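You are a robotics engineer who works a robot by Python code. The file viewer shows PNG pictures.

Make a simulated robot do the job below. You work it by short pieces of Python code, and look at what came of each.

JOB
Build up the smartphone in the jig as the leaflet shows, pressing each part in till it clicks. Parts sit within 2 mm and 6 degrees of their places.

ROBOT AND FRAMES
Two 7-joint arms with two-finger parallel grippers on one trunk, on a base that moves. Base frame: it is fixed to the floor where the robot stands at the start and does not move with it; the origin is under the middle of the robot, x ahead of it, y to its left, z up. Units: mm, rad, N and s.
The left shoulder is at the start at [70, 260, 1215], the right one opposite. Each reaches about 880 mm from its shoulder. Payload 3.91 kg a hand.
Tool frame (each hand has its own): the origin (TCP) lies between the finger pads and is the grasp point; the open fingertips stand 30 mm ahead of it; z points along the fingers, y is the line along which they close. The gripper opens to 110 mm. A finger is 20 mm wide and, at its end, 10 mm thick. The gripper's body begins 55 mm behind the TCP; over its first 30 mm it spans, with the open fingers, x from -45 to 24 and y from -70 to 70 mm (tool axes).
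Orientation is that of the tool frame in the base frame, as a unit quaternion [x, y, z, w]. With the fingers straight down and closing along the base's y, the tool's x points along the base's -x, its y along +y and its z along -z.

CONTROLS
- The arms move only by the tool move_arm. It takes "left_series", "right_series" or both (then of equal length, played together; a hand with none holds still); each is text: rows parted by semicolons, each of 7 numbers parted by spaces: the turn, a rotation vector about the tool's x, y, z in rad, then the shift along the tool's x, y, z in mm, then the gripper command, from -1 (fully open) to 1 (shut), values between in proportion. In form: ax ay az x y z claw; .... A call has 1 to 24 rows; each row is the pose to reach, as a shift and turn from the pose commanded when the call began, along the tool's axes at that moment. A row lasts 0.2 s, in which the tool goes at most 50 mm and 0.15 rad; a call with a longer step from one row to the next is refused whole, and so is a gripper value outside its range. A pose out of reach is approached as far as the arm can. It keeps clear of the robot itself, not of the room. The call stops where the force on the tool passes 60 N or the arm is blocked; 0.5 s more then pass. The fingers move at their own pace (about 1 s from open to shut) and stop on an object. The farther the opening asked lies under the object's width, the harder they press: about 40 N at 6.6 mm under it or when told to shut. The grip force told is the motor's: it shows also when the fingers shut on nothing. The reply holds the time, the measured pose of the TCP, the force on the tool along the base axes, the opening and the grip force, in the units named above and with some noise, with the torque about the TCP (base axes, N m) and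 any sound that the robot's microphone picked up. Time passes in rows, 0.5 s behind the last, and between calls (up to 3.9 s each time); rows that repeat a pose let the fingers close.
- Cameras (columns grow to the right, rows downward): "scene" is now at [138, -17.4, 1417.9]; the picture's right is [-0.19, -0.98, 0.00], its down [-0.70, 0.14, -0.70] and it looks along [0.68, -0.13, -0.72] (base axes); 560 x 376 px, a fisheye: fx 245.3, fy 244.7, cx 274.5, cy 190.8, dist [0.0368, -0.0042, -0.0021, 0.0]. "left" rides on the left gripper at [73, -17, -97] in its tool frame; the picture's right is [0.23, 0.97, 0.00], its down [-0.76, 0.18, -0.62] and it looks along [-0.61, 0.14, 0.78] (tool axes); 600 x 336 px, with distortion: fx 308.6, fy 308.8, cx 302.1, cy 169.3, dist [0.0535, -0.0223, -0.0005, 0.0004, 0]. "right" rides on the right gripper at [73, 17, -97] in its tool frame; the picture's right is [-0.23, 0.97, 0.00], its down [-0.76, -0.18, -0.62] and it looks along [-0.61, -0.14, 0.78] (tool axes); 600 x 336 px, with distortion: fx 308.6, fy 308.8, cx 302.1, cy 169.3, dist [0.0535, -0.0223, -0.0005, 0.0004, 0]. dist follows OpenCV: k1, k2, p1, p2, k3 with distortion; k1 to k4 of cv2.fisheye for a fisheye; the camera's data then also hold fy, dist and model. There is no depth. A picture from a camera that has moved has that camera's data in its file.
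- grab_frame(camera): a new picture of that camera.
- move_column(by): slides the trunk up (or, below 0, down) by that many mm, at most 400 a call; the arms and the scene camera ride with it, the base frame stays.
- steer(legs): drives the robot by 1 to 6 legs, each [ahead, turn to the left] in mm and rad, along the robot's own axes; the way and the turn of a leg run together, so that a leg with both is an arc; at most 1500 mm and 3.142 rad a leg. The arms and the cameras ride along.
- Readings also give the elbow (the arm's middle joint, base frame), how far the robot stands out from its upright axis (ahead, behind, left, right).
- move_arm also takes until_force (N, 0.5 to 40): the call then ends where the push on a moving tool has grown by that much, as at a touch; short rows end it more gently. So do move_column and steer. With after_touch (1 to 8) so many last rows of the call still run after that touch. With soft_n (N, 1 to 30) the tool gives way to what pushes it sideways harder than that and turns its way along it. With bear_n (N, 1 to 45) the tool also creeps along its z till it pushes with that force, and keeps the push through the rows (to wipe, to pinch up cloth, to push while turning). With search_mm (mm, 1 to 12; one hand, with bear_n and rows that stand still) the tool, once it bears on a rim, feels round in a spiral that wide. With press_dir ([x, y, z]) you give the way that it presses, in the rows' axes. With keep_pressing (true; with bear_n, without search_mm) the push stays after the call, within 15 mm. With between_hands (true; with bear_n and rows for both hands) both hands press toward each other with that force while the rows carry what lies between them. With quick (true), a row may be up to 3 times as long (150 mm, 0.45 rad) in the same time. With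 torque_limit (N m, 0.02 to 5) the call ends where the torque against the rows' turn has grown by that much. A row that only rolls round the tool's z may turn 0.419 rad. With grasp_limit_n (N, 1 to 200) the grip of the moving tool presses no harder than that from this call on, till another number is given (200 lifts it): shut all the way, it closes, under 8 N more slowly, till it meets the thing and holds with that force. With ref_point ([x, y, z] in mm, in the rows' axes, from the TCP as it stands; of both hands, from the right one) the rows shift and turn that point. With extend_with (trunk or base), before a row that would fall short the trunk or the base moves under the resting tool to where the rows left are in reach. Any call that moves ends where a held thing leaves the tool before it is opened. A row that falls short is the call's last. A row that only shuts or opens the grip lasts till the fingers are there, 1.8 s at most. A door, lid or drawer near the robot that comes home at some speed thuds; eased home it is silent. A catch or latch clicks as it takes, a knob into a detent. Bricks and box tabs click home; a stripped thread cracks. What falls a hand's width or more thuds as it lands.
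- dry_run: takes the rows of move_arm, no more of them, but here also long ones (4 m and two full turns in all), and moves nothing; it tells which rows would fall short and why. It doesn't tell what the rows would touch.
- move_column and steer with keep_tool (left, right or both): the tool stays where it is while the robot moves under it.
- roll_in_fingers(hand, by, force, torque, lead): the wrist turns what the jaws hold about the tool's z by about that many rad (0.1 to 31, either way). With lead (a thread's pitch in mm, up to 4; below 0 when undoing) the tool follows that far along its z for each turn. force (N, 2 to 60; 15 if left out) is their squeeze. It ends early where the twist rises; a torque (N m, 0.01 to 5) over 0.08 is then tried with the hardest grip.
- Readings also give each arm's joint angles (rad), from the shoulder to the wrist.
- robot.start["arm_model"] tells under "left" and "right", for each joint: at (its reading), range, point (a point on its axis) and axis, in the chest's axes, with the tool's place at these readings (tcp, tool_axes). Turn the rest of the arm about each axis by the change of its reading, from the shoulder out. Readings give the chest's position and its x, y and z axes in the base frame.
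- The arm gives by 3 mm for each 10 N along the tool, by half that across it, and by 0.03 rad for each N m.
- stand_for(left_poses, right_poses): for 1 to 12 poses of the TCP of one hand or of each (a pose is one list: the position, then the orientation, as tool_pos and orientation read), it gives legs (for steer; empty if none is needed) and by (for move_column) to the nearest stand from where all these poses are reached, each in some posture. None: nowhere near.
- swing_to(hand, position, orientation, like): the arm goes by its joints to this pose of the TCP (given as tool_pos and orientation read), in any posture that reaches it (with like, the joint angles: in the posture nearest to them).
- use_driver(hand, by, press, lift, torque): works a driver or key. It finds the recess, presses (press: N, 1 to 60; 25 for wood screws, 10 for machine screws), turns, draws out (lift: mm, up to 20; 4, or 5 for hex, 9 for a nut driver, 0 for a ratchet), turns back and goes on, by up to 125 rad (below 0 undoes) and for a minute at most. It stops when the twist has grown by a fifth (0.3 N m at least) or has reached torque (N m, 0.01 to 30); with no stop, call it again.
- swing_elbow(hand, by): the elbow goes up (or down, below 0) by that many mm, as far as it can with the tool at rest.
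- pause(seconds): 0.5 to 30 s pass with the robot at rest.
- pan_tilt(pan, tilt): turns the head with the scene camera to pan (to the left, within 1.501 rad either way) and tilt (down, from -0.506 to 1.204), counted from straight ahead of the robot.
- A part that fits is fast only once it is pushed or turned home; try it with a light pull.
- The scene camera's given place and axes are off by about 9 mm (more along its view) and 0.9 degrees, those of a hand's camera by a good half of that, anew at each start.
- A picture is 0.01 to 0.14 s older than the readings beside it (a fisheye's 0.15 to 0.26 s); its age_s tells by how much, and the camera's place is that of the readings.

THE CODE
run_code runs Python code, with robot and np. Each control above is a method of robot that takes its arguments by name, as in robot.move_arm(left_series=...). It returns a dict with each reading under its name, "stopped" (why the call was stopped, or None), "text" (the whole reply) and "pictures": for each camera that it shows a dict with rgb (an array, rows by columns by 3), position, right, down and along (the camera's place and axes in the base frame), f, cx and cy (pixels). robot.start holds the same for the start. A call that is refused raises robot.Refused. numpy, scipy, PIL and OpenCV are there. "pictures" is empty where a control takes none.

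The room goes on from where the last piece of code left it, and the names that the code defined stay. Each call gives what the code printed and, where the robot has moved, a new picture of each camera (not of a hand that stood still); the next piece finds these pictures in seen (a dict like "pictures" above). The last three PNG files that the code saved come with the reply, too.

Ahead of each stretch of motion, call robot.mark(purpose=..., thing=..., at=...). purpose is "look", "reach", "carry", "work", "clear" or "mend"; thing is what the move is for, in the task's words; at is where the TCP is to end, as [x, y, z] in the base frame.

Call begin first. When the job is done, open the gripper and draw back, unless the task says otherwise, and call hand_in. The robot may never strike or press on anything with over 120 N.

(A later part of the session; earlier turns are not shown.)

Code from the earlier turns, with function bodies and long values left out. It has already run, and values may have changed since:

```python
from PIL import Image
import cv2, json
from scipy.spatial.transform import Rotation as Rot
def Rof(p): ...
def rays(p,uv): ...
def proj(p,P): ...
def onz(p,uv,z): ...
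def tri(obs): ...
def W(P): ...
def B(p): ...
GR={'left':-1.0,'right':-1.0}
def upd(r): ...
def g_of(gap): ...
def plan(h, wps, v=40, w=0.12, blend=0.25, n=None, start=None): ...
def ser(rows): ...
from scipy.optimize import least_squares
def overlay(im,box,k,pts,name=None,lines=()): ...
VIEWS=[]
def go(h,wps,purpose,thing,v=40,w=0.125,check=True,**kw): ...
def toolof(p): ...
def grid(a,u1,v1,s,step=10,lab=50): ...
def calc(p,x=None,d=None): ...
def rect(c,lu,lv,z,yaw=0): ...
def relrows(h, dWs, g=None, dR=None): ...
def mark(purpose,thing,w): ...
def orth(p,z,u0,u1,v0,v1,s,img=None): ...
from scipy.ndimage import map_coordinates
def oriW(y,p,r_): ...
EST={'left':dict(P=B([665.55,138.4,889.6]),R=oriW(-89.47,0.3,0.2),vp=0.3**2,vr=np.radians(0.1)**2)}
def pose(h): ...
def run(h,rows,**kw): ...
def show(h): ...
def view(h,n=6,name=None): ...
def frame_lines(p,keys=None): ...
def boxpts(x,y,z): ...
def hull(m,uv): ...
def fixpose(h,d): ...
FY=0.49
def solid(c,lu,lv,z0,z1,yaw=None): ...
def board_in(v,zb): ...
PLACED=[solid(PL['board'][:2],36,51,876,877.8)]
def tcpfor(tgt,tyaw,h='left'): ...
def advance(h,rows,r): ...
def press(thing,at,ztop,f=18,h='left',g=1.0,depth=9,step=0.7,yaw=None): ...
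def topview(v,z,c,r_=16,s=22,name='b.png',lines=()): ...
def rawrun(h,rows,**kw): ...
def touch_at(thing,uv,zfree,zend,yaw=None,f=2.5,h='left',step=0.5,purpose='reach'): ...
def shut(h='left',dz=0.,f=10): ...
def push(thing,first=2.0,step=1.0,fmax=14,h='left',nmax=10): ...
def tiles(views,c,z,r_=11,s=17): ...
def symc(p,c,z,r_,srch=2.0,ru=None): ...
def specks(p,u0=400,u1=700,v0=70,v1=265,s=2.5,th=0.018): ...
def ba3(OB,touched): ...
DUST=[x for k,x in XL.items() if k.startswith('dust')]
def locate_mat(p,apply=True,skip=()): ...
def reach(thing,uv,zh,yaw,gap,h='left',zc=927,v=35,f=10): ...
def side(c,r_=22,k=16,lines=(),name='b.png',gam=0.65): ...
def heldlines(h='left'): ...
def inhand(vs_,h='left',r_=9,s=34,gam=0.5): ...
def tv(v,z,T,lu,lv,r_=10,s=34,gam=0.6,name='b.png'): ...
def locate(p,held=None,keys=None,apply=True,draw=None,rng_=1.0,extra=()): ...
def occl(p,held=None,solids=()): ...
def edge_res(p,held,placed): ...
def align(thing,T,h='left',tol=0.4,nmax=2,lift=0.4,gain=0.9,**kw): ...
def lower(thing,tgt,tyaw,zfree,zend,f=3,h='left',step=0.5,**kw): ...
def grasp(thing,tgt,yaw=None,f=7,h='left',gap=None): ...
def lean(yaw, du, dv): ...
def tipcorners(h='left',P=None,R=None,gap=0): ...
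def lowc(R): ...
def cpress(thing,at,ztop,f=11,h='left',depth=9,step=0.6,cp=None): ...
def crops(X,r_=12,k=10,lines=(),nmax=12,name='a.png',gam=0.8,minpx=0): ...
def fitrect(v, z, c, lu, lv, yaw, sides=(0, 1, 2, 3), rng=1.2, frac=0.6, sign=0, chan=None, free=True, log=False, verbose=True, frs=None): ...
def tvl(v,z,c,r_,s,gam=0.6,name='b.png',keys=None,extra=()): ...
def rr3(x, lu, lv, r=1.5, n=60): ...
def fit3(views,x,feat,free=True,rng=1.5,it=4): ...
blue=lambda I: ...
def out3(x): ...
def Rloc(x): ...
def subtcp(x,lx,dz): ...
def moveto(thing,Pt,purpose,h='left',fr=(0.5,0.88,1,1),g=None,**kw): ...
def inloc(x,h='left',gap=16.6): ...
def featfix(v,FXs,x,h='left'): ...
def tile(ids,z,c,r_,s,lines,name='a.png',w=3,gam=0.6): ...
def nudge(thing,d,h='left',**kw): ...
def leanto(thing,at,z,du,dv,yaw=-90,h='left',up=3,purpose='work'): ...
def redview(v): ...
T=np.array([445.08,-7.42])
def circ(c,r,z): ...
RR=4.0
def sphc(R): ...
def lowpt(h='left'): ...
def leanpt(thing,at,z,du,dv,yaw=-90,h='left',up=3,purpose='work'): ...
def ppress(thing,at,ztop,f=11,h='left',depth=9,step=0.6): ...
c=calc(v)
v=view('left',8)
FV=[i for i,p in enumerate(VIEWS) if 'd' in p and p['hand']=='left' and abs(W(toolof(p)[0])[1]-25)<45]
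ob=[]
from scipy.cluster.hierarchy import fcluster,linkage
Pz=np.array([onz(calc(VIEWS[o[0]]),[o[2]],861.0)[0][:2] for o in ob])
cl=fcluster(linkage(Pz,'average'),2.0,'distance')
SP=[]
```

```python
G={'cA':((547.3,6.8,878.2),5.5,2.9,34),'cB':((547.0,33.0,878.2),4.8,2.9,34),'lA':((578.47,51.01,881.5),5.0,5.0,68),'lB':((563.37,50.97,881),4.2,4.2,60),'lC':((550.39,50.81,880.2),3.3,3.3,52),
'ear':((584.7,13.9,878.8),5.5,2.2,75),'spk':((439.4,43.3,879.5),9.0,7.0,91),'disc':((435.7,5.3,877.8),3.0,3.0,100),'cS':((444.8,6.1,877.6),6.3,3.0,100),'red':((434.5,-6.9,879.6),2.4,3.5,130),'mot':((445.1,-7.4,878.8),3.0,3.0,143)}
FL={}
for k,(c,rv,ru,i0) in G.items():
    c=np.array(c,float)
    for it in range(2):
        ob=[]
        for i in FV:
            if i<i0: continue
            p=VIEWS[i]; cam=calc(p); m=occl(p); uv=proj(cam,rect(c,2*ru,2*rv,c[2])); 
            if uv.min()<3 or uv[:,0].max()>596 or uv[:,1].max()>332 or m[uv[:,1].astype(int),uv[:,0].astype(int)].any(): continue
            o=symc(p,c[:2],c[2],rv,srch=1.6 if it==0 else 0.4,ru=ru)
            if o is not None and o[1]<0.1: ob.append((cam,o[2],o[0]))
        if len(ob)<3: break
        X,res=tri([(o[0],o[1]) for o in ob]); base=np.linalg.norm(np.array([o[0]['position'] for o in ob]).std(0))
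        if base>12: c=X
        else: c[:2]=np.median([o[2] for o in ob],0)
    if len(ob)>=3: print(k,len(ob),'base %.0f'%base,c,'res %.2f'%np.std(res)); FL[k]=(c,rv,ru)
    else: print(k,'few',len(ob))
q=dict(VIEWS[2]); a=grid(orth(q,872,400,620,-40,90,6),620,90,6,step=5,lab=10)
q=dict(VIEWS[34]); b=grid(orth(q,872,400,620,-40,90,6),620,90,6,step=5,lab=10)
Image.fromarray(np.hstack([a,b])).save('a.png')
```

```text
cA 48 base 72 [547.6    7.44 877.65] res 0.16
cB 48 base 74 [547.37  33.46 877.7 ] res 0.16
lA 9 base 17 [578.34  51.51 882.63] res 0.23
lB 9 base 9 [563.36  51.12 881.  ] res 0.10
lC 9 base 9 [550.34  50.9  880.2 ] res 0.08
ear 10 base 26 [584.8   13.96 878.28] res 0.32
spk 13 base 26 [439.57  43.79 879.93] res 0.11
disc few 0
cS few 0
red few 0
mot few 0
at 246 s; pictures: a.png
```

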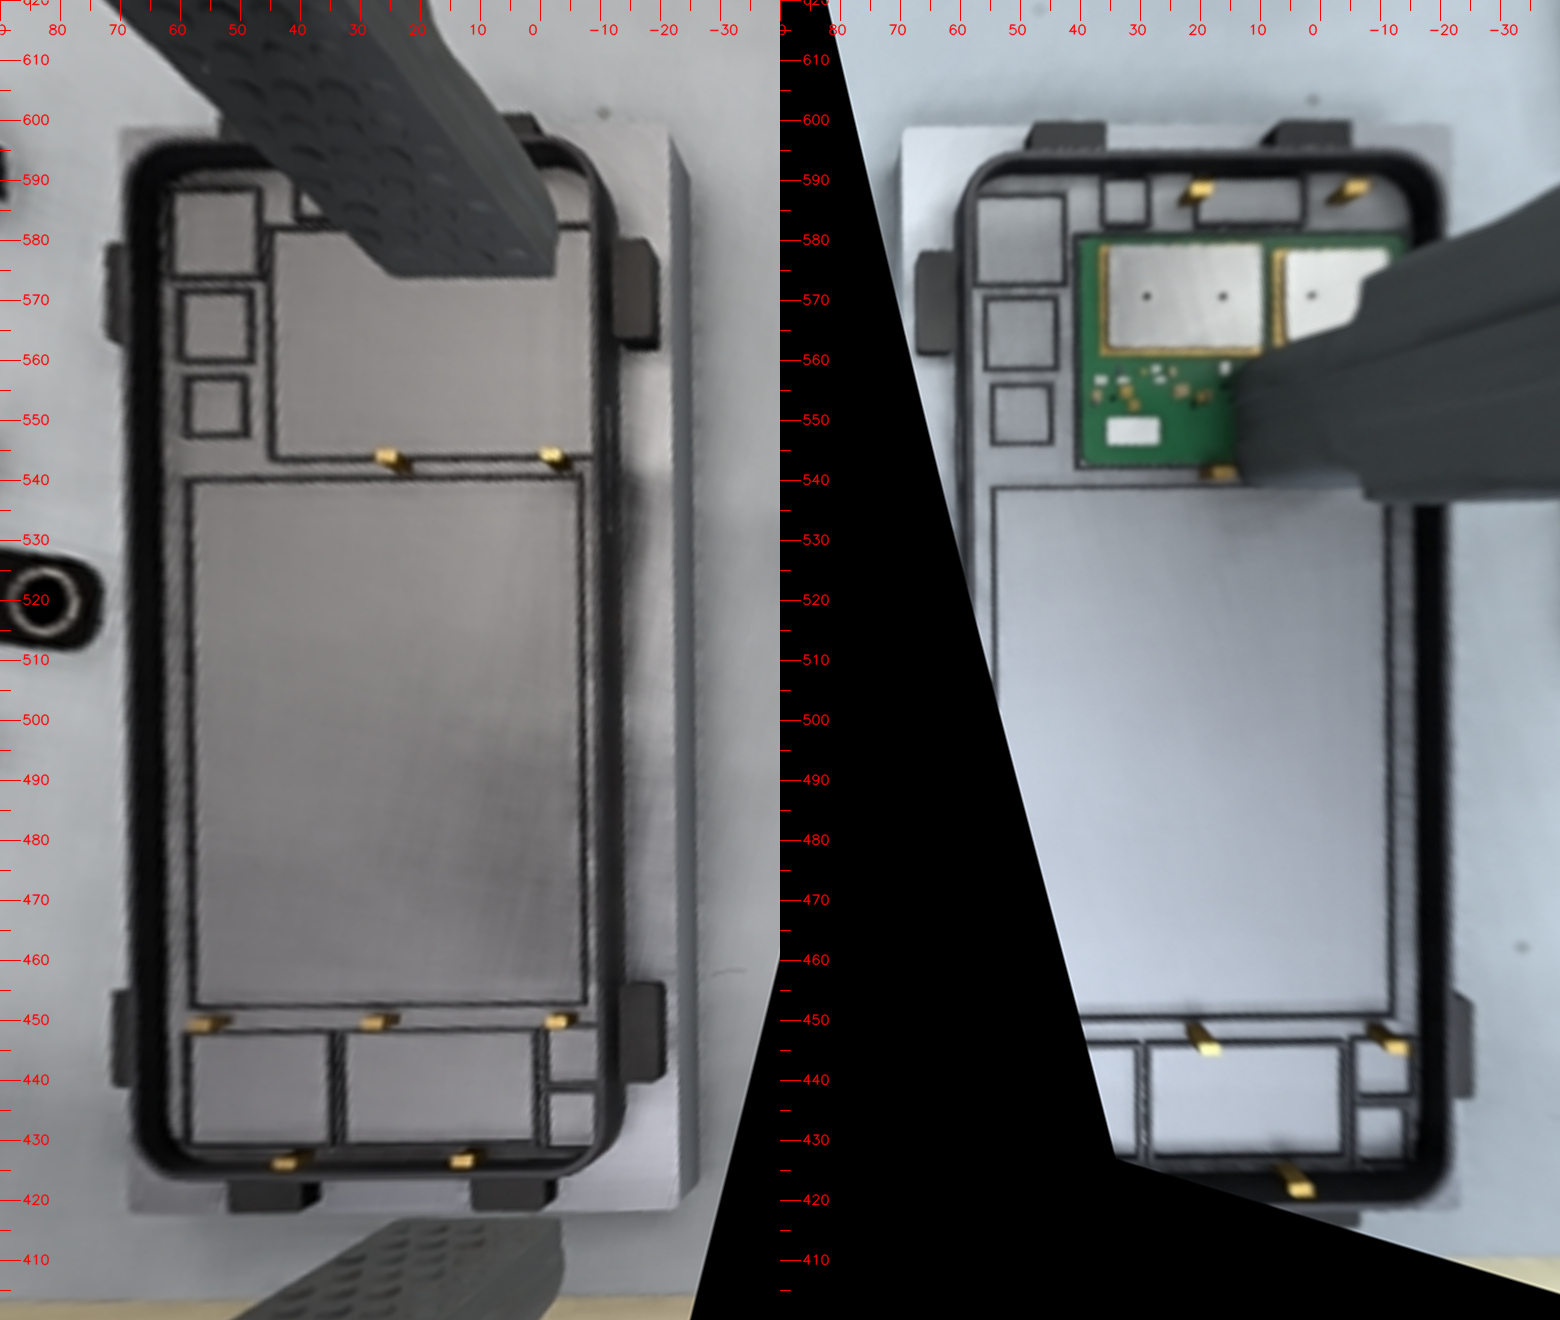

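```python
RF=Rot.from_euler('z',FY,degrees=True).as_matrix()
JP=dict(cu=508.3,cv=23.4,hu=82.3,hv=37.2,rc=9.0,fz0=872.5,fz1=881.8,su=62.5,sl=16,so=43.3,ev=19.5,el=12,eo=88.5,bz1=878.,bz0=872.)
def jsol(J):
    C=np.array([J['cu'],J['cv'],0]); S=[]
    def prism(xy,z0,z1): xy=np.array(xy,float); return np.r_[np.c_[xy,np.full(len(xy),z0)],np.c_[xy,np.full(len(xy),z1)]]@RF.T+C
    xy=[]
    for q,(a,b) in enumerate(((1,1),(-1,1),(-1,-1),(1,-1))):
        for t in np.linspace(0,np.pi/2,5)+q*np.pi/2: xy.append((a*(J['hu']-J['rc'])+J['rc']*np.cos(t),b*(J['hv']-J['rc'])+J['rc']*np.sin(t)))
    S.append(prism(xy,J['fz0'],J['fz1']))
    for a in(1,-1):
        for b in(1,-1):
            S.append(prism([(a*J['su']+i*J['sl']/2,b*y) for i in(1,-1) for y in(J['hv']-1,J['so'])],J['bz0'],J['bz1']))
            S.append(prism([(a*x,b*J['ev']+i*J['el']/2) for i in(1,-1) for x in(J['hu']-1,J['eo'])],J['bz0'],J['bz1']))
    return S
def jobs(p,J,d=None,held=None,rng=2.5,extra=(),noframe=False,cover=None):
    cam=calc(p,None,d); S=jsol(J); m=occl(p,held,()) ; mx=np.zeros_like(m)
    for e in extra: hull(mx,proj(cam,e))
    m=m|cv2.dilate(mx,np.ones((5,5),np.uint8))
    I=p.get('_g')
    if I is None: I=p['_g']=cv2.GaussianBlur(p['f32'].mean(2).astype(np.float32),(0,0),0.5)
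    UV=[proj(cam,s) for s in S]; ok=[((s-cam['position'])@cam['along']>0.45*np.linalg.norm(s-cam['position'],axis=1)).all() for s in S]
    H=[cv2.convexHull(u.astype(np.float32),returnPoints=False)[:,0] for u in UV]
    # straight-line hulls in undistorted space
    NP=[((s-cam['position'])@Rof(cam)) for s in S]; NP=[(n[:,:2]/np.maximum(n[:,2:],1)*300).astype(np.float32) for n in NP]
    H=[cv2.convexHull(n,returnPoints=False)[:,0] for n in NP]; HP=[n[h] for n,h in zip(NP,H)]
    out=[]; os_=np.arange(-rng-.5,rng+.51,.1)
    for si,(s,h) in enumerate(zip(S,H)):
        if si==0 and noframe: continue
        for a,b in zip(h,np.roll(h,-1)):
            L=np.linalg.norm(s[a]-s[b])
            if L<2.5: continue
            n_=max(1,int((L-2)/(5 if si==0 and L>20 else 2)))
            for t in (np.linspace(1.5/L,1-1.5/L,n_) if n_>1 else [0.5]):
                X=s[a]+(s[b]-s[a])*t; c_=(X-cam['position'])@Rof(cam)
                if c_[2]<0.5*np.linalg.norm(c_): continue
                uv,u2=proj(cam,[X,X+(s[b]-s[a])/L]); tt=(u2-uv)/np.linalg.norm(u2-uv); n=np.array([tt[1],-tt[0]])
                if not(7<uv[0]<592 and 7<uv[1]<328) or m[int(uv[1]),int(uv[0])]: continue
                q=c_[:2]/c_[2]*300
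                if cv2.pointPolygonTest(HP[si],tuple(map(float,q+n*1.0)),False)>0: n=-n
                if any(cv2.pointPolygonTest(HP[j],tuple(map(float,q+n*1.0)),True)>-2.5 for j in range(len(S)) if j!=si): continue
                Pp=uv+os_[:,None,None]*n+np.array([-1,0,1.])[None,:,None]*tt; pr=map_coordinates(I,[Pp[...,1].ravel(),Pp[...,0].ravel()],order=3,prefilter=False).reshape(len(os_),3).mean(1)
                g=np.gradient(pr)*10; j=g.argmax()
                if j<4 or j>len(g)-5 or g[j]<7: continue
                w=np.clip(g-0.6*g[j],0,None)*(abs(os_-os_[j])<1.3); out.append((si,a,b,t,uv+n*(w*os_).sum()/w.sum(),n))
    return out
def jres(p,J,ob,d=None,S=None):
    S=S or jsol(J); X=np.array([S[o[0]][o[1]]*(1-o[3])+S[o[0]][o[2]]*o[3] for o in ob])
    return ((np.array([o[4] for o in ob])-proj(calc(p,None,d),X))*np.array([o[5] for o in ob])).sum(1)
JV=[2,8,15,22,30,34,37,49,57,66,74,80,83,86,88,89,94,98,103,109,124,133,138,142]
def heldmask(p): return boxpts((-22,22),(-p['gap']/2-1,p['gap']/2+1),(24,33))
keys=list(JP)
for it in range(3):
    OB=[jobs(VIEWS[i],JP,held=heldmask(VIEWS[i]),rng=3.5 if it==0 else 2) for i in JV]; x0=np.array([JP[k] for k in keys],float)
    def f(x):
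        J=dict(zip(keys,x)); S=jsol(J); return np.r_[np.concatenate([jres(VIEWS[i],J,o,None,S) for i,o in zip(JV,OB) if o])/0.3,(x-x0)/3]
    s=least_squares(f,x0,loss='soft_l1'); JP=dict(zip(keys,s.x)); print({k:round(v,2) for k,v in JP.items()},sum(map(len,OB)),np.median(abs(s.fun))*.3*1.48)
def jdraw(p,name='a.png',ob=None):
    cam=calc(p); a=cv2.resize(p['rgb'],None,fx=2,fy=2,interpolation=cv2.INTER_CUBIC)
    for o in (ob if ob is not None else jobs(p,JP,held=heldmask(p))):
        S=jsol(JP); X=S[o[0]][o[1]]*(1-o[3])+S[o[0]][o[2]]*o[3]; u=proj(cam,[X])[0]
        cv2.circle(a,tuple(np.round(o[4]*2+.5).astype(int)),2,(0,255,0),-1); cv2.circle(a,tuple(np.round(u*2+.5).astype(int)),1,(255,0,0),-1)
    Image.fromarray(a).save(name)
jdraw(VIEWS[2],'a.png'); jdraw(VIEWS[89],'b.png')
```

```text
{'cu': np.float64(508.38), 'cv': np.float64(23.46), 'hu': np.float64(82.03), 'hv': np.float64(37.32), 'rc': np.float64(8.65), 'fz0': np.float64(873.83), 'fz1': np.float64(881.34), 'su': np.float64(60.54), 'sl': np.float64(15.52), 'so': np.float64(43.47), 'ev': np.float64(19.42), 'el': np.float64(11.41), 'eo': np.float64(88.16), 'bz1': np.float64(877.72), 'bz0': np.float64(872.6)} 1556 0.29818612103165626
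{'cu': np.float64(508.39), 'cv': np.float64(23.46), 'hu': np.float64(82.04), 'hv': np.float64(37.32), 'rc': np.float64(8.67), 'fz0': np.float64(873.84), 'fz1': np.float64(881.35), 'su': np.float64(60.14), 'sl': np.float64(15.59), 'so': np.float64(43.55), 'ev': np.float64(19.41), 'el': np.float64(11.57), 'eo': np.float64(88.18), 'bz1': np.float64(877.67), 'bz0': np.float64(872.76)} 1547 0.2739036266388008
{'cu': np.float64(508.39), 'cv': np.float64(23.46), 'hu': np.float64(82.04), 'hv': np.float64(37.32), 'rc': np.float64(8.67), 'fz0': np.float64(873.84), 'fz1': np.float64(881.35), 'su': np.float64(60.12), 'sl': np.float64(15.57), 'so': np.float64(43.54), 'ev': np.float64(19.41), 'el': np.float64(11.56), 'eo': np.float64(88.18), 'bz1': np.float64(877.68), 'bz0': np.float64(872.75)} 1545 0.2784474906891046
at 246 s; pictures: a.png, b.png
```

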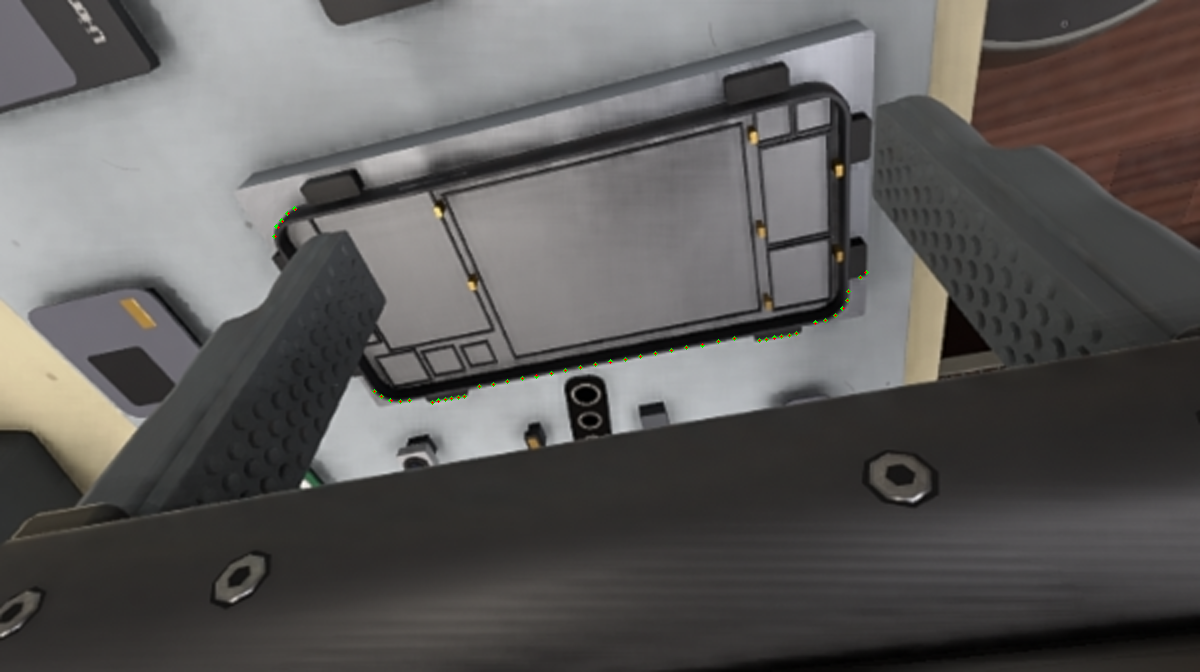

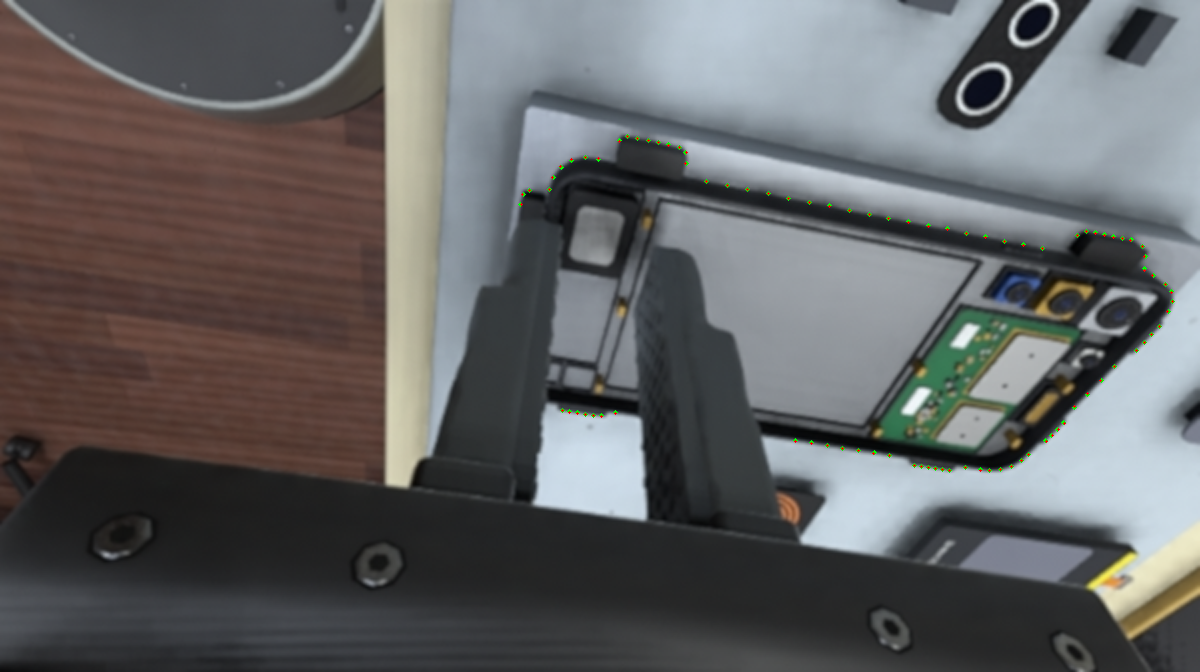

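```python
FL={k:FL[k] for k in('cA','cB','spk')}; FL['lB']=(np.array([563.36,51.1,881.0]),4.2,4.2); FL['lC']=(np.array([550.34,50.9,880.2]),3.3,3.3)
def locj(p,held=None,apply=True,extra=(),noframe=False,draw=None,marks=True,quiet=False,keep=True):
    d0=p.pop('d',None); d=np.zeros(6); m=occl(p,held,())
    for it,rng in enumerate((4.5,2.0,1.5)):
        ob=jobs(p,JP,d,held,rng,extra,noframe); lm=[]
        if marks and it>0:
            q=dict(p); q['d']=d; cam=calc(q); mx=m.copy()
            for e in extra: hull(mx,proj(cam,e))
            for k,(c,rv,ru) in FL.items():
                uv=proj(cam,rect(c,2*ru,2*rv,c[2]))
                if uv.min()<3 or uv[:,0].max()>596 or uv[:,1].max()>332 or mx[uv[:,1].astype(int),uv[:,0].astype(int)].any(): continue
                o=symc(q,c[:2],c[2],rv,srch=0.8,ru=ru)
                if o is not None and o[1]<0.08: lm.append((c,o[2]))
        if len(ob)<8: print('few edges',len(ob)); return None
        S=jsol(JP); w=np.array([0.5 if o[0]==0 else 0.4 for o in ob])
        def f(x):
            r=[jres(p,JP,ob,x,S)/w,x[:3]/1.2,x[3:]/np.radians([.1,.1,.25])]
            if lm: r.append(((proj(calc(p,None,x),[l[0] for l in lm])-np.array([l[1] for l in lm]))/0.18).ravel())
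            return np.concatenate(r)
        s=least_squares(f,d,x_scale=[1,1,1,.005,.005,.005],loss='soft_l1'); d=s.x
    sd=np.sqrt(np.diag(np.linalg.inv(s.jac.T@s.jac)))
    if not quiet: print('jig fix n',len(ob),'marks',len(lm),'rms %.2f'%(np.median(abs(jres(p,JP,ob,d,S)))*1.48),'d',d[:3],np.degrees(d[3:]),'sd',sd[:3])
    p['d']=d
    if draw: jdraw(p,draw,ob)
    if not keep: p['d']=d0
    if apply: fixpose(p['hand'],d)
    return d
for i in (2,34,66,83,89,98,109,138,142):
    p=VIEWS[i]; d0=p['d'].copy(); d=locj(p,heldmask(p) if p['gap']<40 else None,apply=False,quiet=True,keep=False); print(i,(d-d0)[:3],np.degrees((d-d0)[3:]))
o=crops((650,-85,870),r_=100,k=3,nmax=4,gam=0.7,name='a.png')
for d,i,uv in o: print(i,round(d),uv,calc(VIEWS[i])['position'])
```

```text
2 [-0.07  1.21 -0.21] [-0.4  -0.03 -0.06]
34 [-0.02 -0.1  -0.43] [-0.06 -0.    0.01]
66 [-0.08 -0.22 -0.43] [-0.05  0.02 -0.06]
83 [0.07 0.38 0.2 ] [-0.   -0.06  0.22]
89 [-0.01  0.09  0.06] [-0.12  0.01 -0.03]
98 [-0.13  0.14  0.2 ] [-0.02  0.01 -0.07]
109 [-0.01  0.05  0.13] [-0.04  0.03 -0.03]
138 [-0.07  0.37 -0.03] [-0.04  0.   -0.31]
142 [-0.03 -0.08 -0.09] [0.04 0.07 0.06]
72 243 [375.95 232.66] [576.73 110.79 994.19]
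at 246 s; pictures: a.png
```

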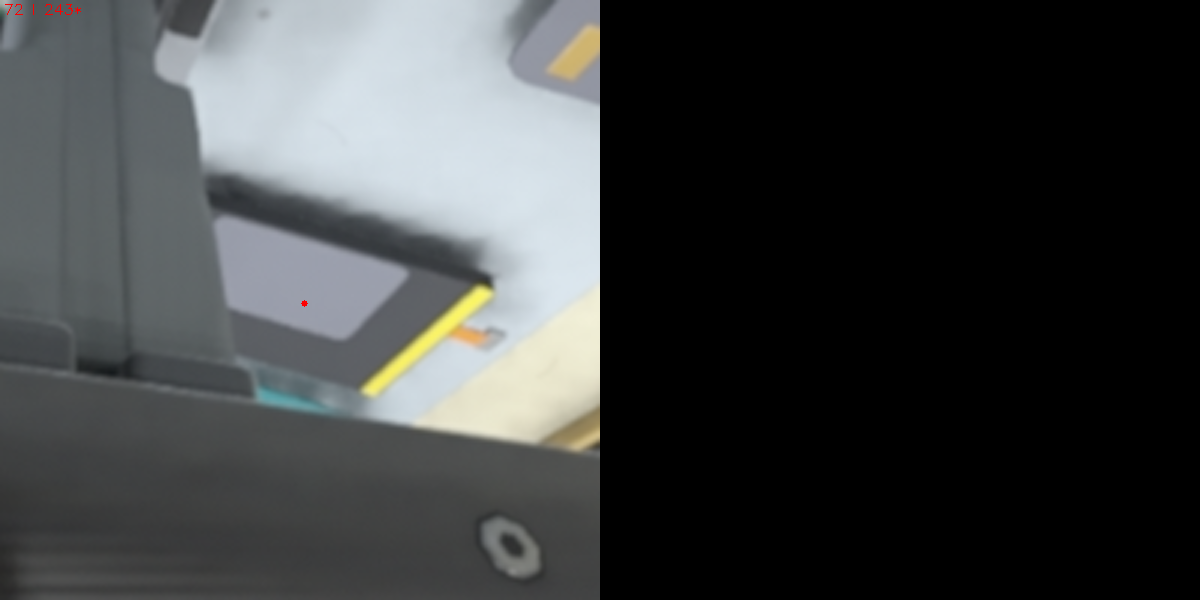

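```python
vr=view('right',10,'R9'); locj(vr,apply=True,draw='b.png'); show('right')
q=dict(vr); q['rgb']=np.clip((vr['f32']/255)**0.7*255,0,255).astype(np.uint8)
a=grid(orth(q,870.5,440,720,-230,-30,5),720,-30,5,step=5,lab=20); Image.fromarray(a).save('a.png')
for i,p in enumerate(VIEWS[:8]): print(i,p['name'],p['hand'],calc(p)['position'])
```

```text
jig fix n 90 marks 2 rms 0.30 d [-0.58  1.82  0.63] [-0.3  -0.07 -0.06] sd [0.5  0.3  0.47]
right W [ 514.17 -147.95  985.63] ypr [ 90.04 -27.49   0.17] inn None F [0.2, -0.3, -0.9] gap 110.3 gf 0.0 t 246.2 STOP stopped in row 16 (left hand): the force on the tool changed
0 R1 right [ 651.74 -144.67 1067.11]
1 R2 right [ 629.02  -14.98 1037.92]
2 R3 right [ 476.69  -76.32 1042.2 ]
3 V1 left [ 638.42  203.83 1041.35]
4 R4 right [ 501.88 -247.66 1038.07]
5 V2 left [647.11 216.54 994.41]
6 V3 left [647.52 215.35 986.28]
7 V4 left [647.4  216.07 990.62]
at 246 s; pictures: b.png, a.png
```

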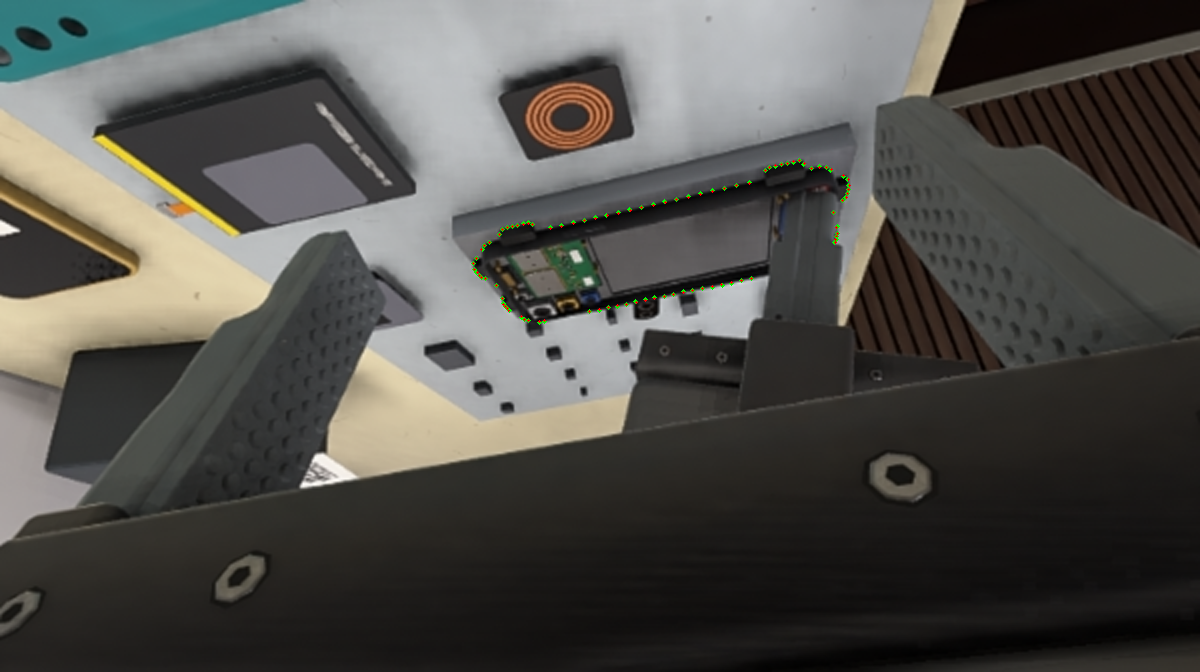

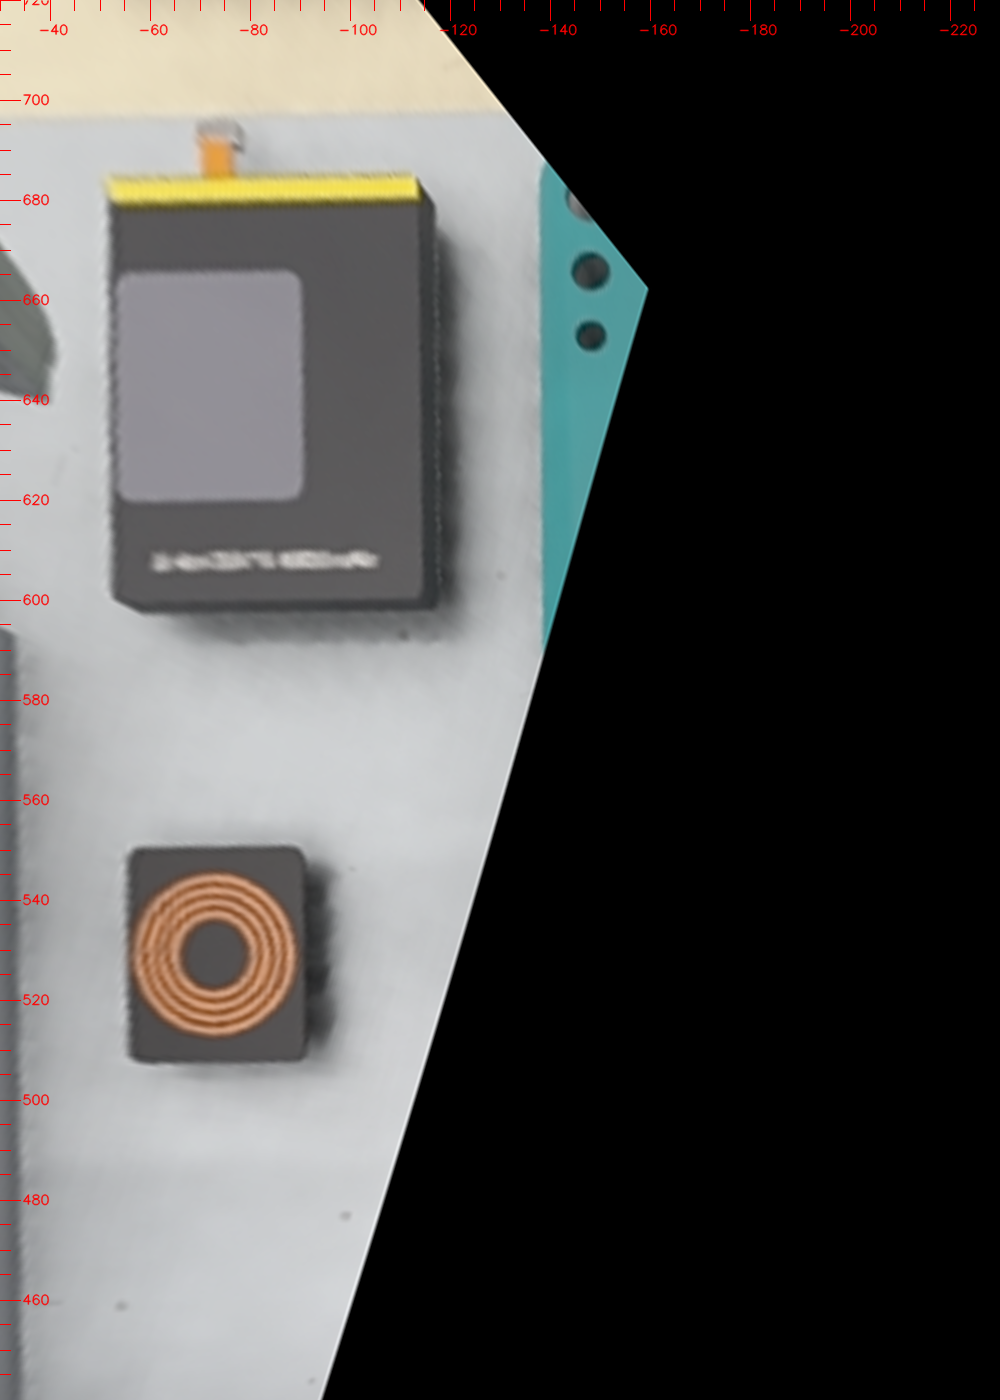

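```python
fixpose('right',-vr['d']); vr.pop('d'); EST['right']['vp']=.6**2; EST['right']['vr']=np.radians(.1)**2
def both(wl,wr,purpose,thing,at,v=35,w=0.125,**kw):
    n=max(len(plan('left',wl,v=v,w=w)),len(plan('right',wr,v=v,w=w))); rl=plan('left',wl,v=v,w=w,n=n); rr=plan('right',wr,v=v,w=w,n=n)
    t=robot.dry_run(left_series=ser(rl),right_series=ser(rr))['text']
    if not t.startswith('every'): print('NOT MOVED',t); return None
    robot.mark(purpose=purpose,thing=thing,at=[float(a) for a in at])
    r=robot.move_arm(left_series=ser(rl),right_series=ser(rr),**kw); upd(r)
    for h,rows in(('left',rl),('right',rr)):
        if not r['stopped']: GR[h]=float(rows[-1][6])
        advance(h,rows,r); show(h)
    print('heard',r.get('heard')); return r
p=W(pose('left')[0])
wl=[(B([p[0],p[1],921]),None,None),(B([p[0]+2,p[1]+12,933]),None,None),(B([480,160,945]),oriW(-90,-25,0),g_of(90))]
Pb=B([642.3,-98,914])
wr=[(B([630,-102,945]),oriW(90,0,0),g_of(98)),(Pb,None,None)]
both(wl,wr,'reach','battery',Pb,grasp_limit_n=15)
v=view('right',8,'ba1'); Vp=v
Image.fromarray(np.clip((v['f32']/255)**0.7*255,0,255).astype(np.uint8)).resize((1200,672),Image.LANCZOS).save('a.png')
q=dict(v); q['rgb']=np.clip((v['f32']/255)**0.7*255,0,255).astype(np.uint8)
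Image.fromarray(grid(orth(q,870.7,590,705,-125,-40,9),705,-40,9,step=1,lab=10)).save('b.png')
```

```text
left W [481.67 161.08 943.44] ypr [-90.28 -24.88   0.15] inn [ 2.27  1.48 -2.12] F [-0.1, 0.3, -1.1] gap 90.0 gf 0.2 t 248.2 
right W [642.29 -97.99 913.7 ] ypr [89.87 -0.06  0.01] inn [-0.01  0.02 -0.39] F [0.1, 0.1, 0.0] gap 97.7 gf 0.1 t 248.2 
heard None
at 248 s; pictures: scene, right, left, a.png, b.png
```

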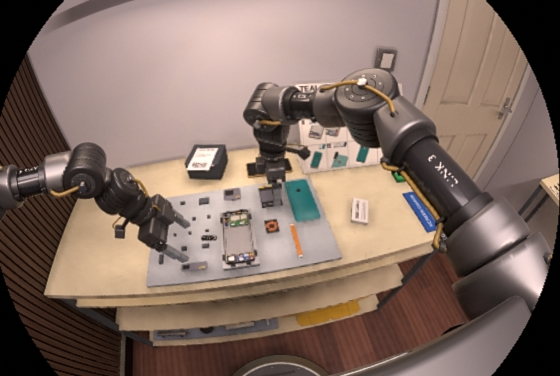

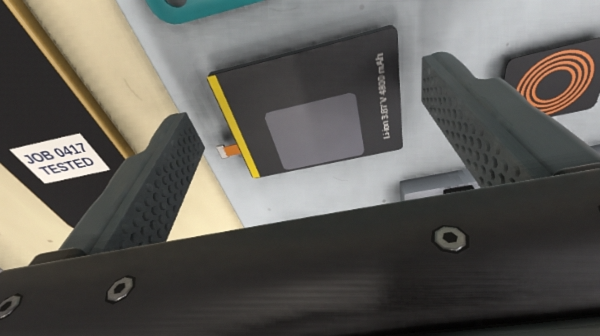

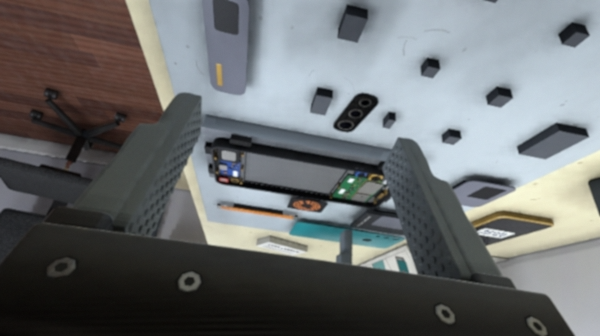

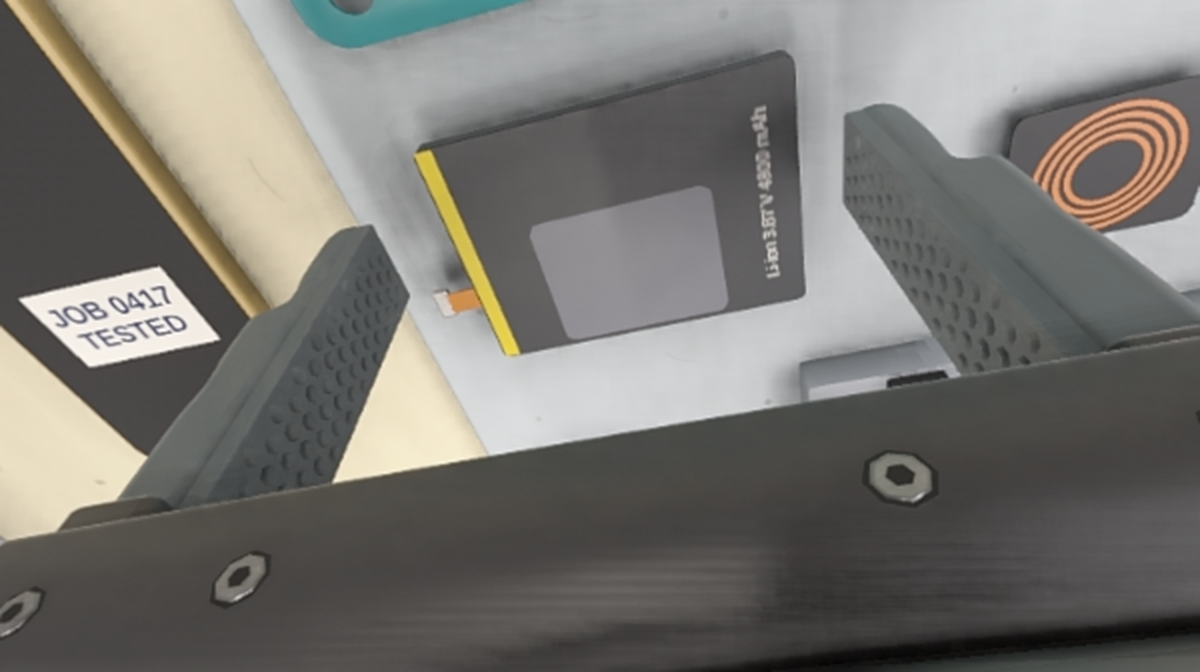

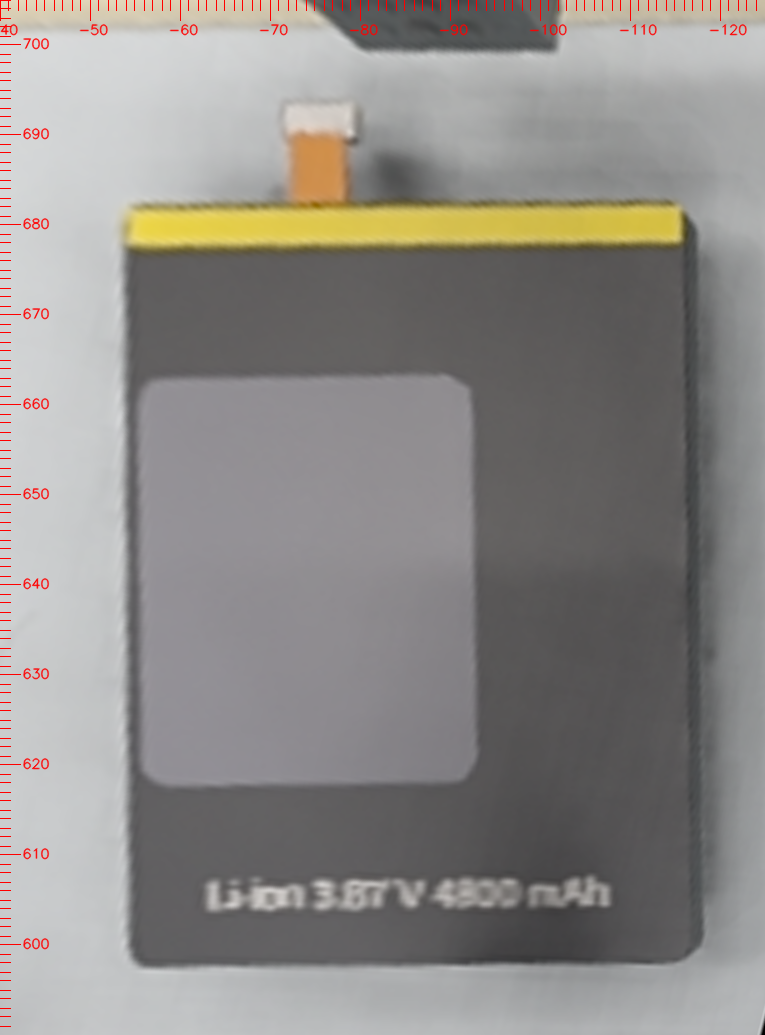

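```python
xb=fitrect(v,870.7,(640,-85),84.4,62,0.5,sides=(1,2),sign=-1,frac=0.8,free=False)
xy=fitrect(v,870.7,(680,-84.7),4.4,61.8,0.5,sign=1,chan=(.5,.5,-1),frac=0.5)
xp=fitrect(v,870.7,(640.4,-74),45.6,37.5,0.5,sign=1,sides=(0,2,3),frac=0.7)
cb=np.array([(xb[0]-xb[3]/2+xy[0]+xy[3]/2)/2,0]); print('len',xy[0]+xy[3]/2-(xb[0]-xb[3]/2), cb)
```

```text
rect c [639.92 -85.01] yaw 0.39 size [84.4 62. ] n [ 0 56 41  0] rms 0.05
rect c [679.91 -84.98] yaw 0.55 size [ 4.16 61.57] n [25  4 25  4] rms 0.09
rect c [640.48 -73.96] yaw 0.79 size [45.28 37.5 ] n [21  0 21 26] rms 0.03
len 84.26407924315765 [639.86   0.  ]
at 248 s; pictures: none, as the robot has not moved
```

```python
grasp('battery',(640.0,-100.0,898.7),yaw=90.5,f=18,h='right')
v=view('right',8,'ba2'); Vg=v
def battfit(v,c,z,yaw,free=True):
    R2=Rot.from_euler('z',yaw,degrees=True).as_matrix()[:2,:2]; c=np.array(c[:2])
    a=fitrect(v,z,c+R2@[0.6,11.0],45.3,37.5,yaw,sign=1,sides=(0,2,3),frac=0.7,rng=1.6)
    b=fitrect(v,z,c,84.3,62,yaw,sides=(1,),sign=-1,frac=0.7,free=False,rng=1.6)
    return a,b
a,b=battfit(v,(639.9,-85),870.7,0.5)
Image.fromarray(np.clip((v['f32']/255)**0.7*255,0,255).astype(np.uint8)).resize((1200,672),Image.LANCZOS).save('a.png')
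q=dict(v); q['rgb']=np.clip((v['f32']/255)**0.7*255,0,255).astype(np.uint8)
Image.fromarray(grid(orth(q,870.7,590,705,-125,-40,9),705,-40,9,step=1,lab=10)).save('b.png')
```

```text
right W [640.15 -99.73 898.88] ypr [89.85 -0.07  0.  ] inn [0.3  0.53 0.37] F [-0.3, -0.3, 0.0] gap 83.2 gf 15.5 t 250.4 
rect c [640.55 -73.06] yaw 0.50 size [45.51 37.5 ] n [21  0 21 26] rms 0.03
rect c [639.9 -83.9] yaw -0.05 size [84.3 62. ] n [ 0 49  0  0] rms 0.05
at 250 s; pictures: scene, right, a.png, b.png
```

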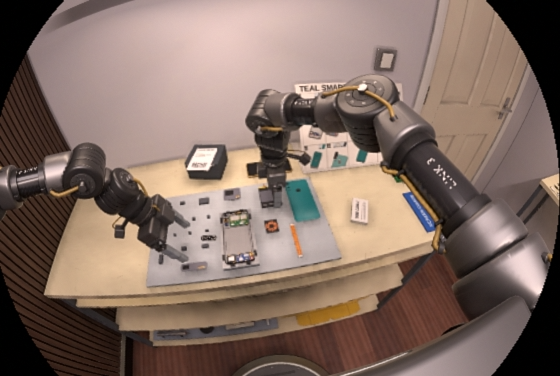

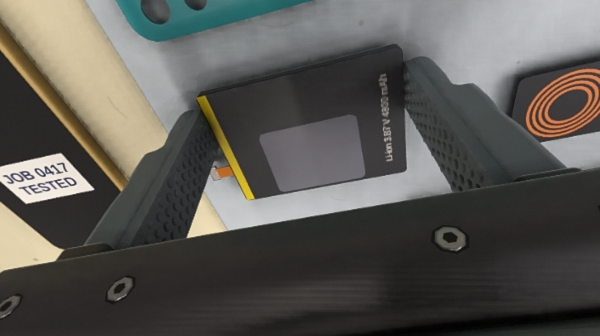

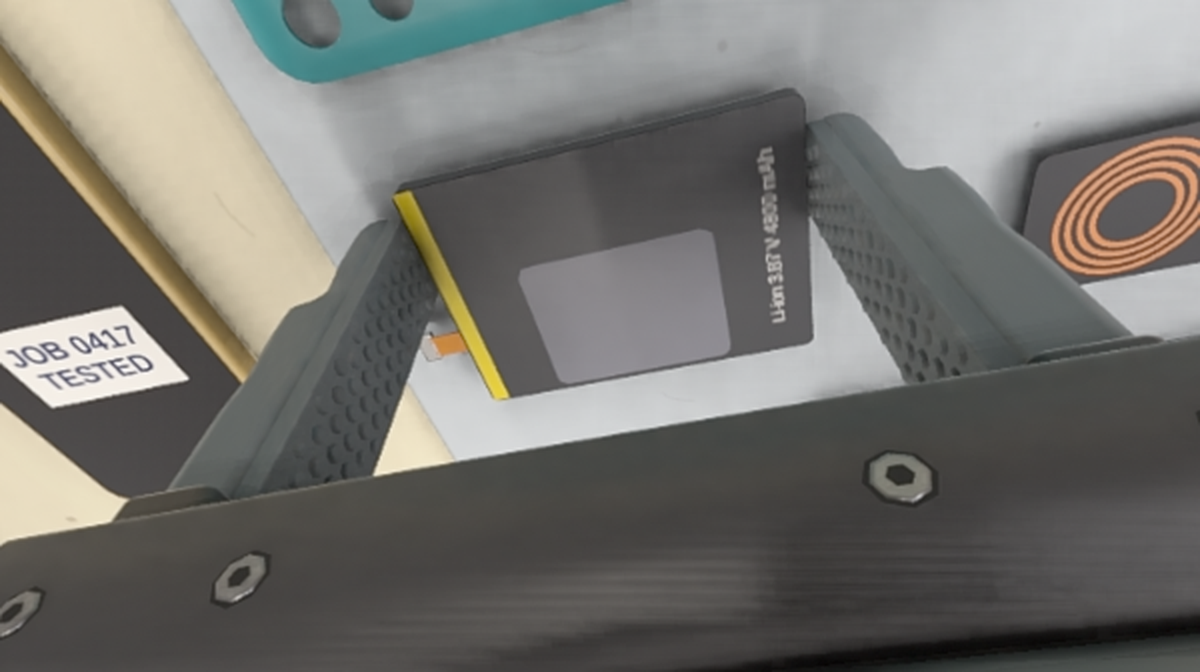

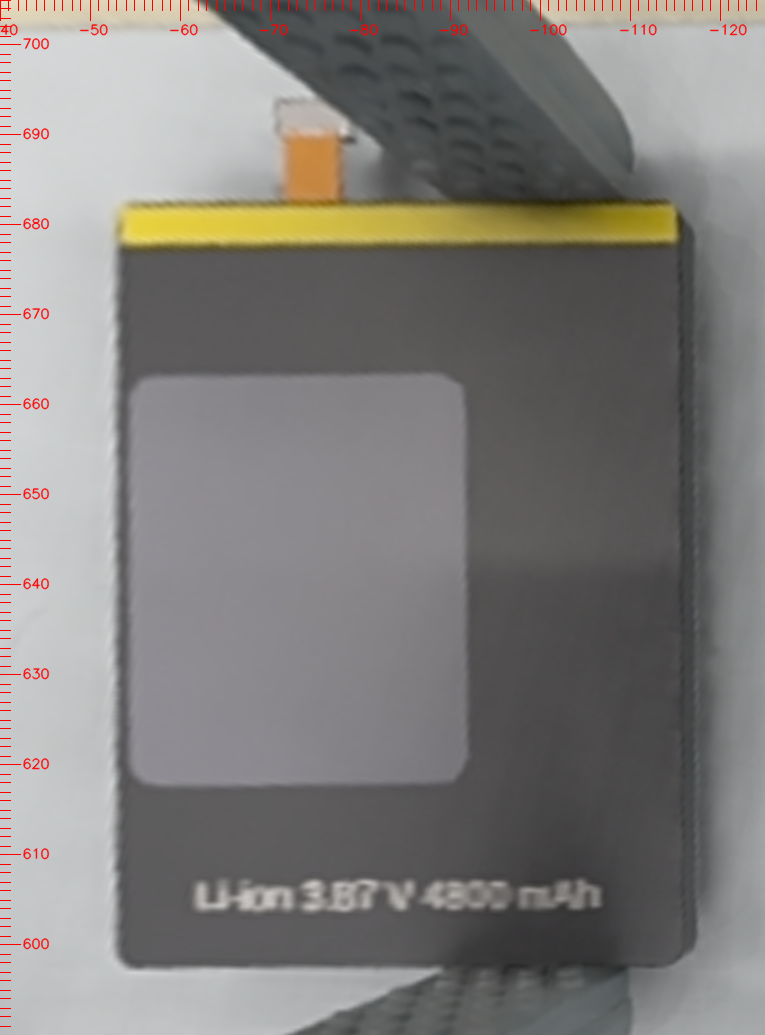

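```python
GREY=(1/3,1/3,1/3); YEL=(.5,.5,-1)
def seg(a,b,n,chan=GREY,z=0.): return (np.r_[a,z].astype(float),np.r_[b,z].astype(float),np.r_[n,0.].astype(float),np.array(chan,np.float32))  # n: direction toward the darker side
def fitplane(v,x,segs,rng=1.5,prior=(5,5,3,3,2,2),step=1.5,verbose=True,mask=True,draw=None,gmin=1.5):
    cam=calc(v); x=np.array(x,float); x0=x.copy(); cache={}; m=occl(v) if mask else None
    for it in range(3):
        R=Rloc(x); ob=[]
        for si,(a,b,n,ch) in enumerate(segs):
            I=cache.get(tuple(ch))
            if I is None: I=cache[tuple(ch)]=cv2.GaussianBlur((v['f32']@ch).astype(np.float32),(0,0),0.5)
            L=np.linalg.norm(b-a); t=(b-a)/L; os_=np.arange(-rng-.2,rng+.21,.05)
            for s in np.linspace(0,L,max(2,int(L/step)+1)):
                q=a+t*s; P=(q+os_[:,None,None]*n+np.linspace(-.5,.5,3)[None,:,None]*t).reshape(-1,3)@R.T+x[:3]; uv=proj(cam,P)
                if uv.min()<2 or uv[:,0].max()>597 or uv[:,1].max()>333: continue
                u0=uv[len(uv)//2]
                if m is not None and m[int(u0[1]),int(u0[0])]: continue
                g=-np.gradient(map_coordinates(I,[uv[:,1],uv[:,0]],order=3,prefilter=False).reshape(len(os_),3).mean(1))*20; j=g.argmax()
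                if j<2 or j>len(g)-3 or g[j]<gmin: continue
                w=np.clip(g-0.6*g[j],0,None)*(abs(os_-os_[j])<0.7); ob.append((q,n,proj(cam,[(q+n*(w*os_).sum()/w.sum())@R.T+x[:3]])[0],si))
        if len(ob)<6: print('few',len(ob)); return x
        Q=np.array([o[0] for o in ob]); N=np.array([o[1] for o in ob]); D=rays(cam,np.array([o[2] for o in ob])); O=cam['position']
        def f(y):
            R=Rloc(y); Ol=(O-y[:3])@R; Dl=D@R; Lp=Ol+Dl*((Q[:,2]-Ol[2])/Dl[:,2])[:,None]
            return np.r_[((Lp-Q)*N).sum(1)/0.1,(y-x0)/np.array(prior)]
        s=least_squares(f,x,loss='soft_l1'); x=s.x; rng=max(0.8,rng*0.6)
    r=s.fun[:len(ob)]*.1; si=np.array([o[3] for o in ob]); fitplane.res={k:(round(r[si==k].mean(),2),int((si==k).sum())) for k in set(si)}
    if verbose: print('plane',x,'n',len(ob),'rms %.2f'%r.std())
    if draw:
        a=cv2.resize(np.clip((v['f32']/255)**0.7*255,0,255).astype(np.uint8),None,fx=2,fy=2,interpolation=cv2.INTER_CUBIC)
        for o in ob: cv2.circle(a,tuple(np.round(o[2]*2+.5).astype(int)),1,(255,0,0),-1)
        Image.fromarray(a).save(draw)
    return x
BATT=[seg((-42.15,-27),(-42.15,27),(1,0)),seg((-38,31),(36,31),(0,-1)),seg((38,-28),(38,28),(-1,0),YEL),seg((42.15,-28),(42.15,3),(1,0),YEL),seg((42.15,16),(42.15,28),(1,0),YEL),
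 seg((23.24,-3),(23.24,25),(1,0)),seg((-22.04,-3),(-22.04,25),(-1,0)),seg((-17,-7.7),(18,-7.7),(0,-1)),seg((39.3,-30.8),(40.8,-30.8),(0,-1),YEL)]
x0=fitplane(Vp,[639.87,-85,870.7,0.5,0,0],BATT,prior=(5,5,.01,3,.01,.01)); print(fitplane.res)
def tune(segs):
    return [(a+n*fitplane.res[i][0],b+n*fitplane.res[i][0],n,ch) if i in fitplane.res else (a,b,n,ch) for i,(a,b,n,ch) in enumerate(segs)]
BATT=tune(BATT)
print(fitplane(Vp,x0,BATT)); xg=fitplane(Vg,[639.9,-84.2,871,0.2,0,0],BATT); print(fitplane.res)
```

```text
plane [639.88 -85.01 870.7    0.4    0.     0.  ] n 219 rms 0.07
{np.int64(0): (np.float64(-0.01), 37), np.int64(1): (np.float64(-0.01), 50), np.int64(2): (np.float64(0.04), 38), np.int64(3): (np.float64(-0.0), 21), np.int64(4): (np.float64(-0.04), 9), np.int64(5): (np.float64(0.09), 19), np.int64(6): (np.float64(-0.08), 19), np.int64(7): (np.float64(0.01), 24), np.int64(8): (np.float64(0.23), 2)}
plane [639.89 -85.01 870.69   0.45   0.05   0.01] n 219 rms 0.05
[639.89 -85.01 870.69   0.45   0.05   0.01]
plane [639.88 -84.46 871.29   0.29   0.31   0.03] n 170 rms 0.05
{np.int64(0): (np.float64(0.01), 16), np.int64(1): (np.float64(0.01), 50), np.int64(2): (np.float64(0.01), 28), np.int64(3): (np.float64(-0.01), 3), np.int64(4): (np.float64(0.02), 9), np.int64(5): (np.float64(0.01), 19), np.int64(6): (np.float64(0.02), 19), np.int64(7): (np.float64(-0.01), 24), np.int64(8): (np.float64(0.04), 2)}
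at 250 s; pictures: none, as the robot has not moved
```

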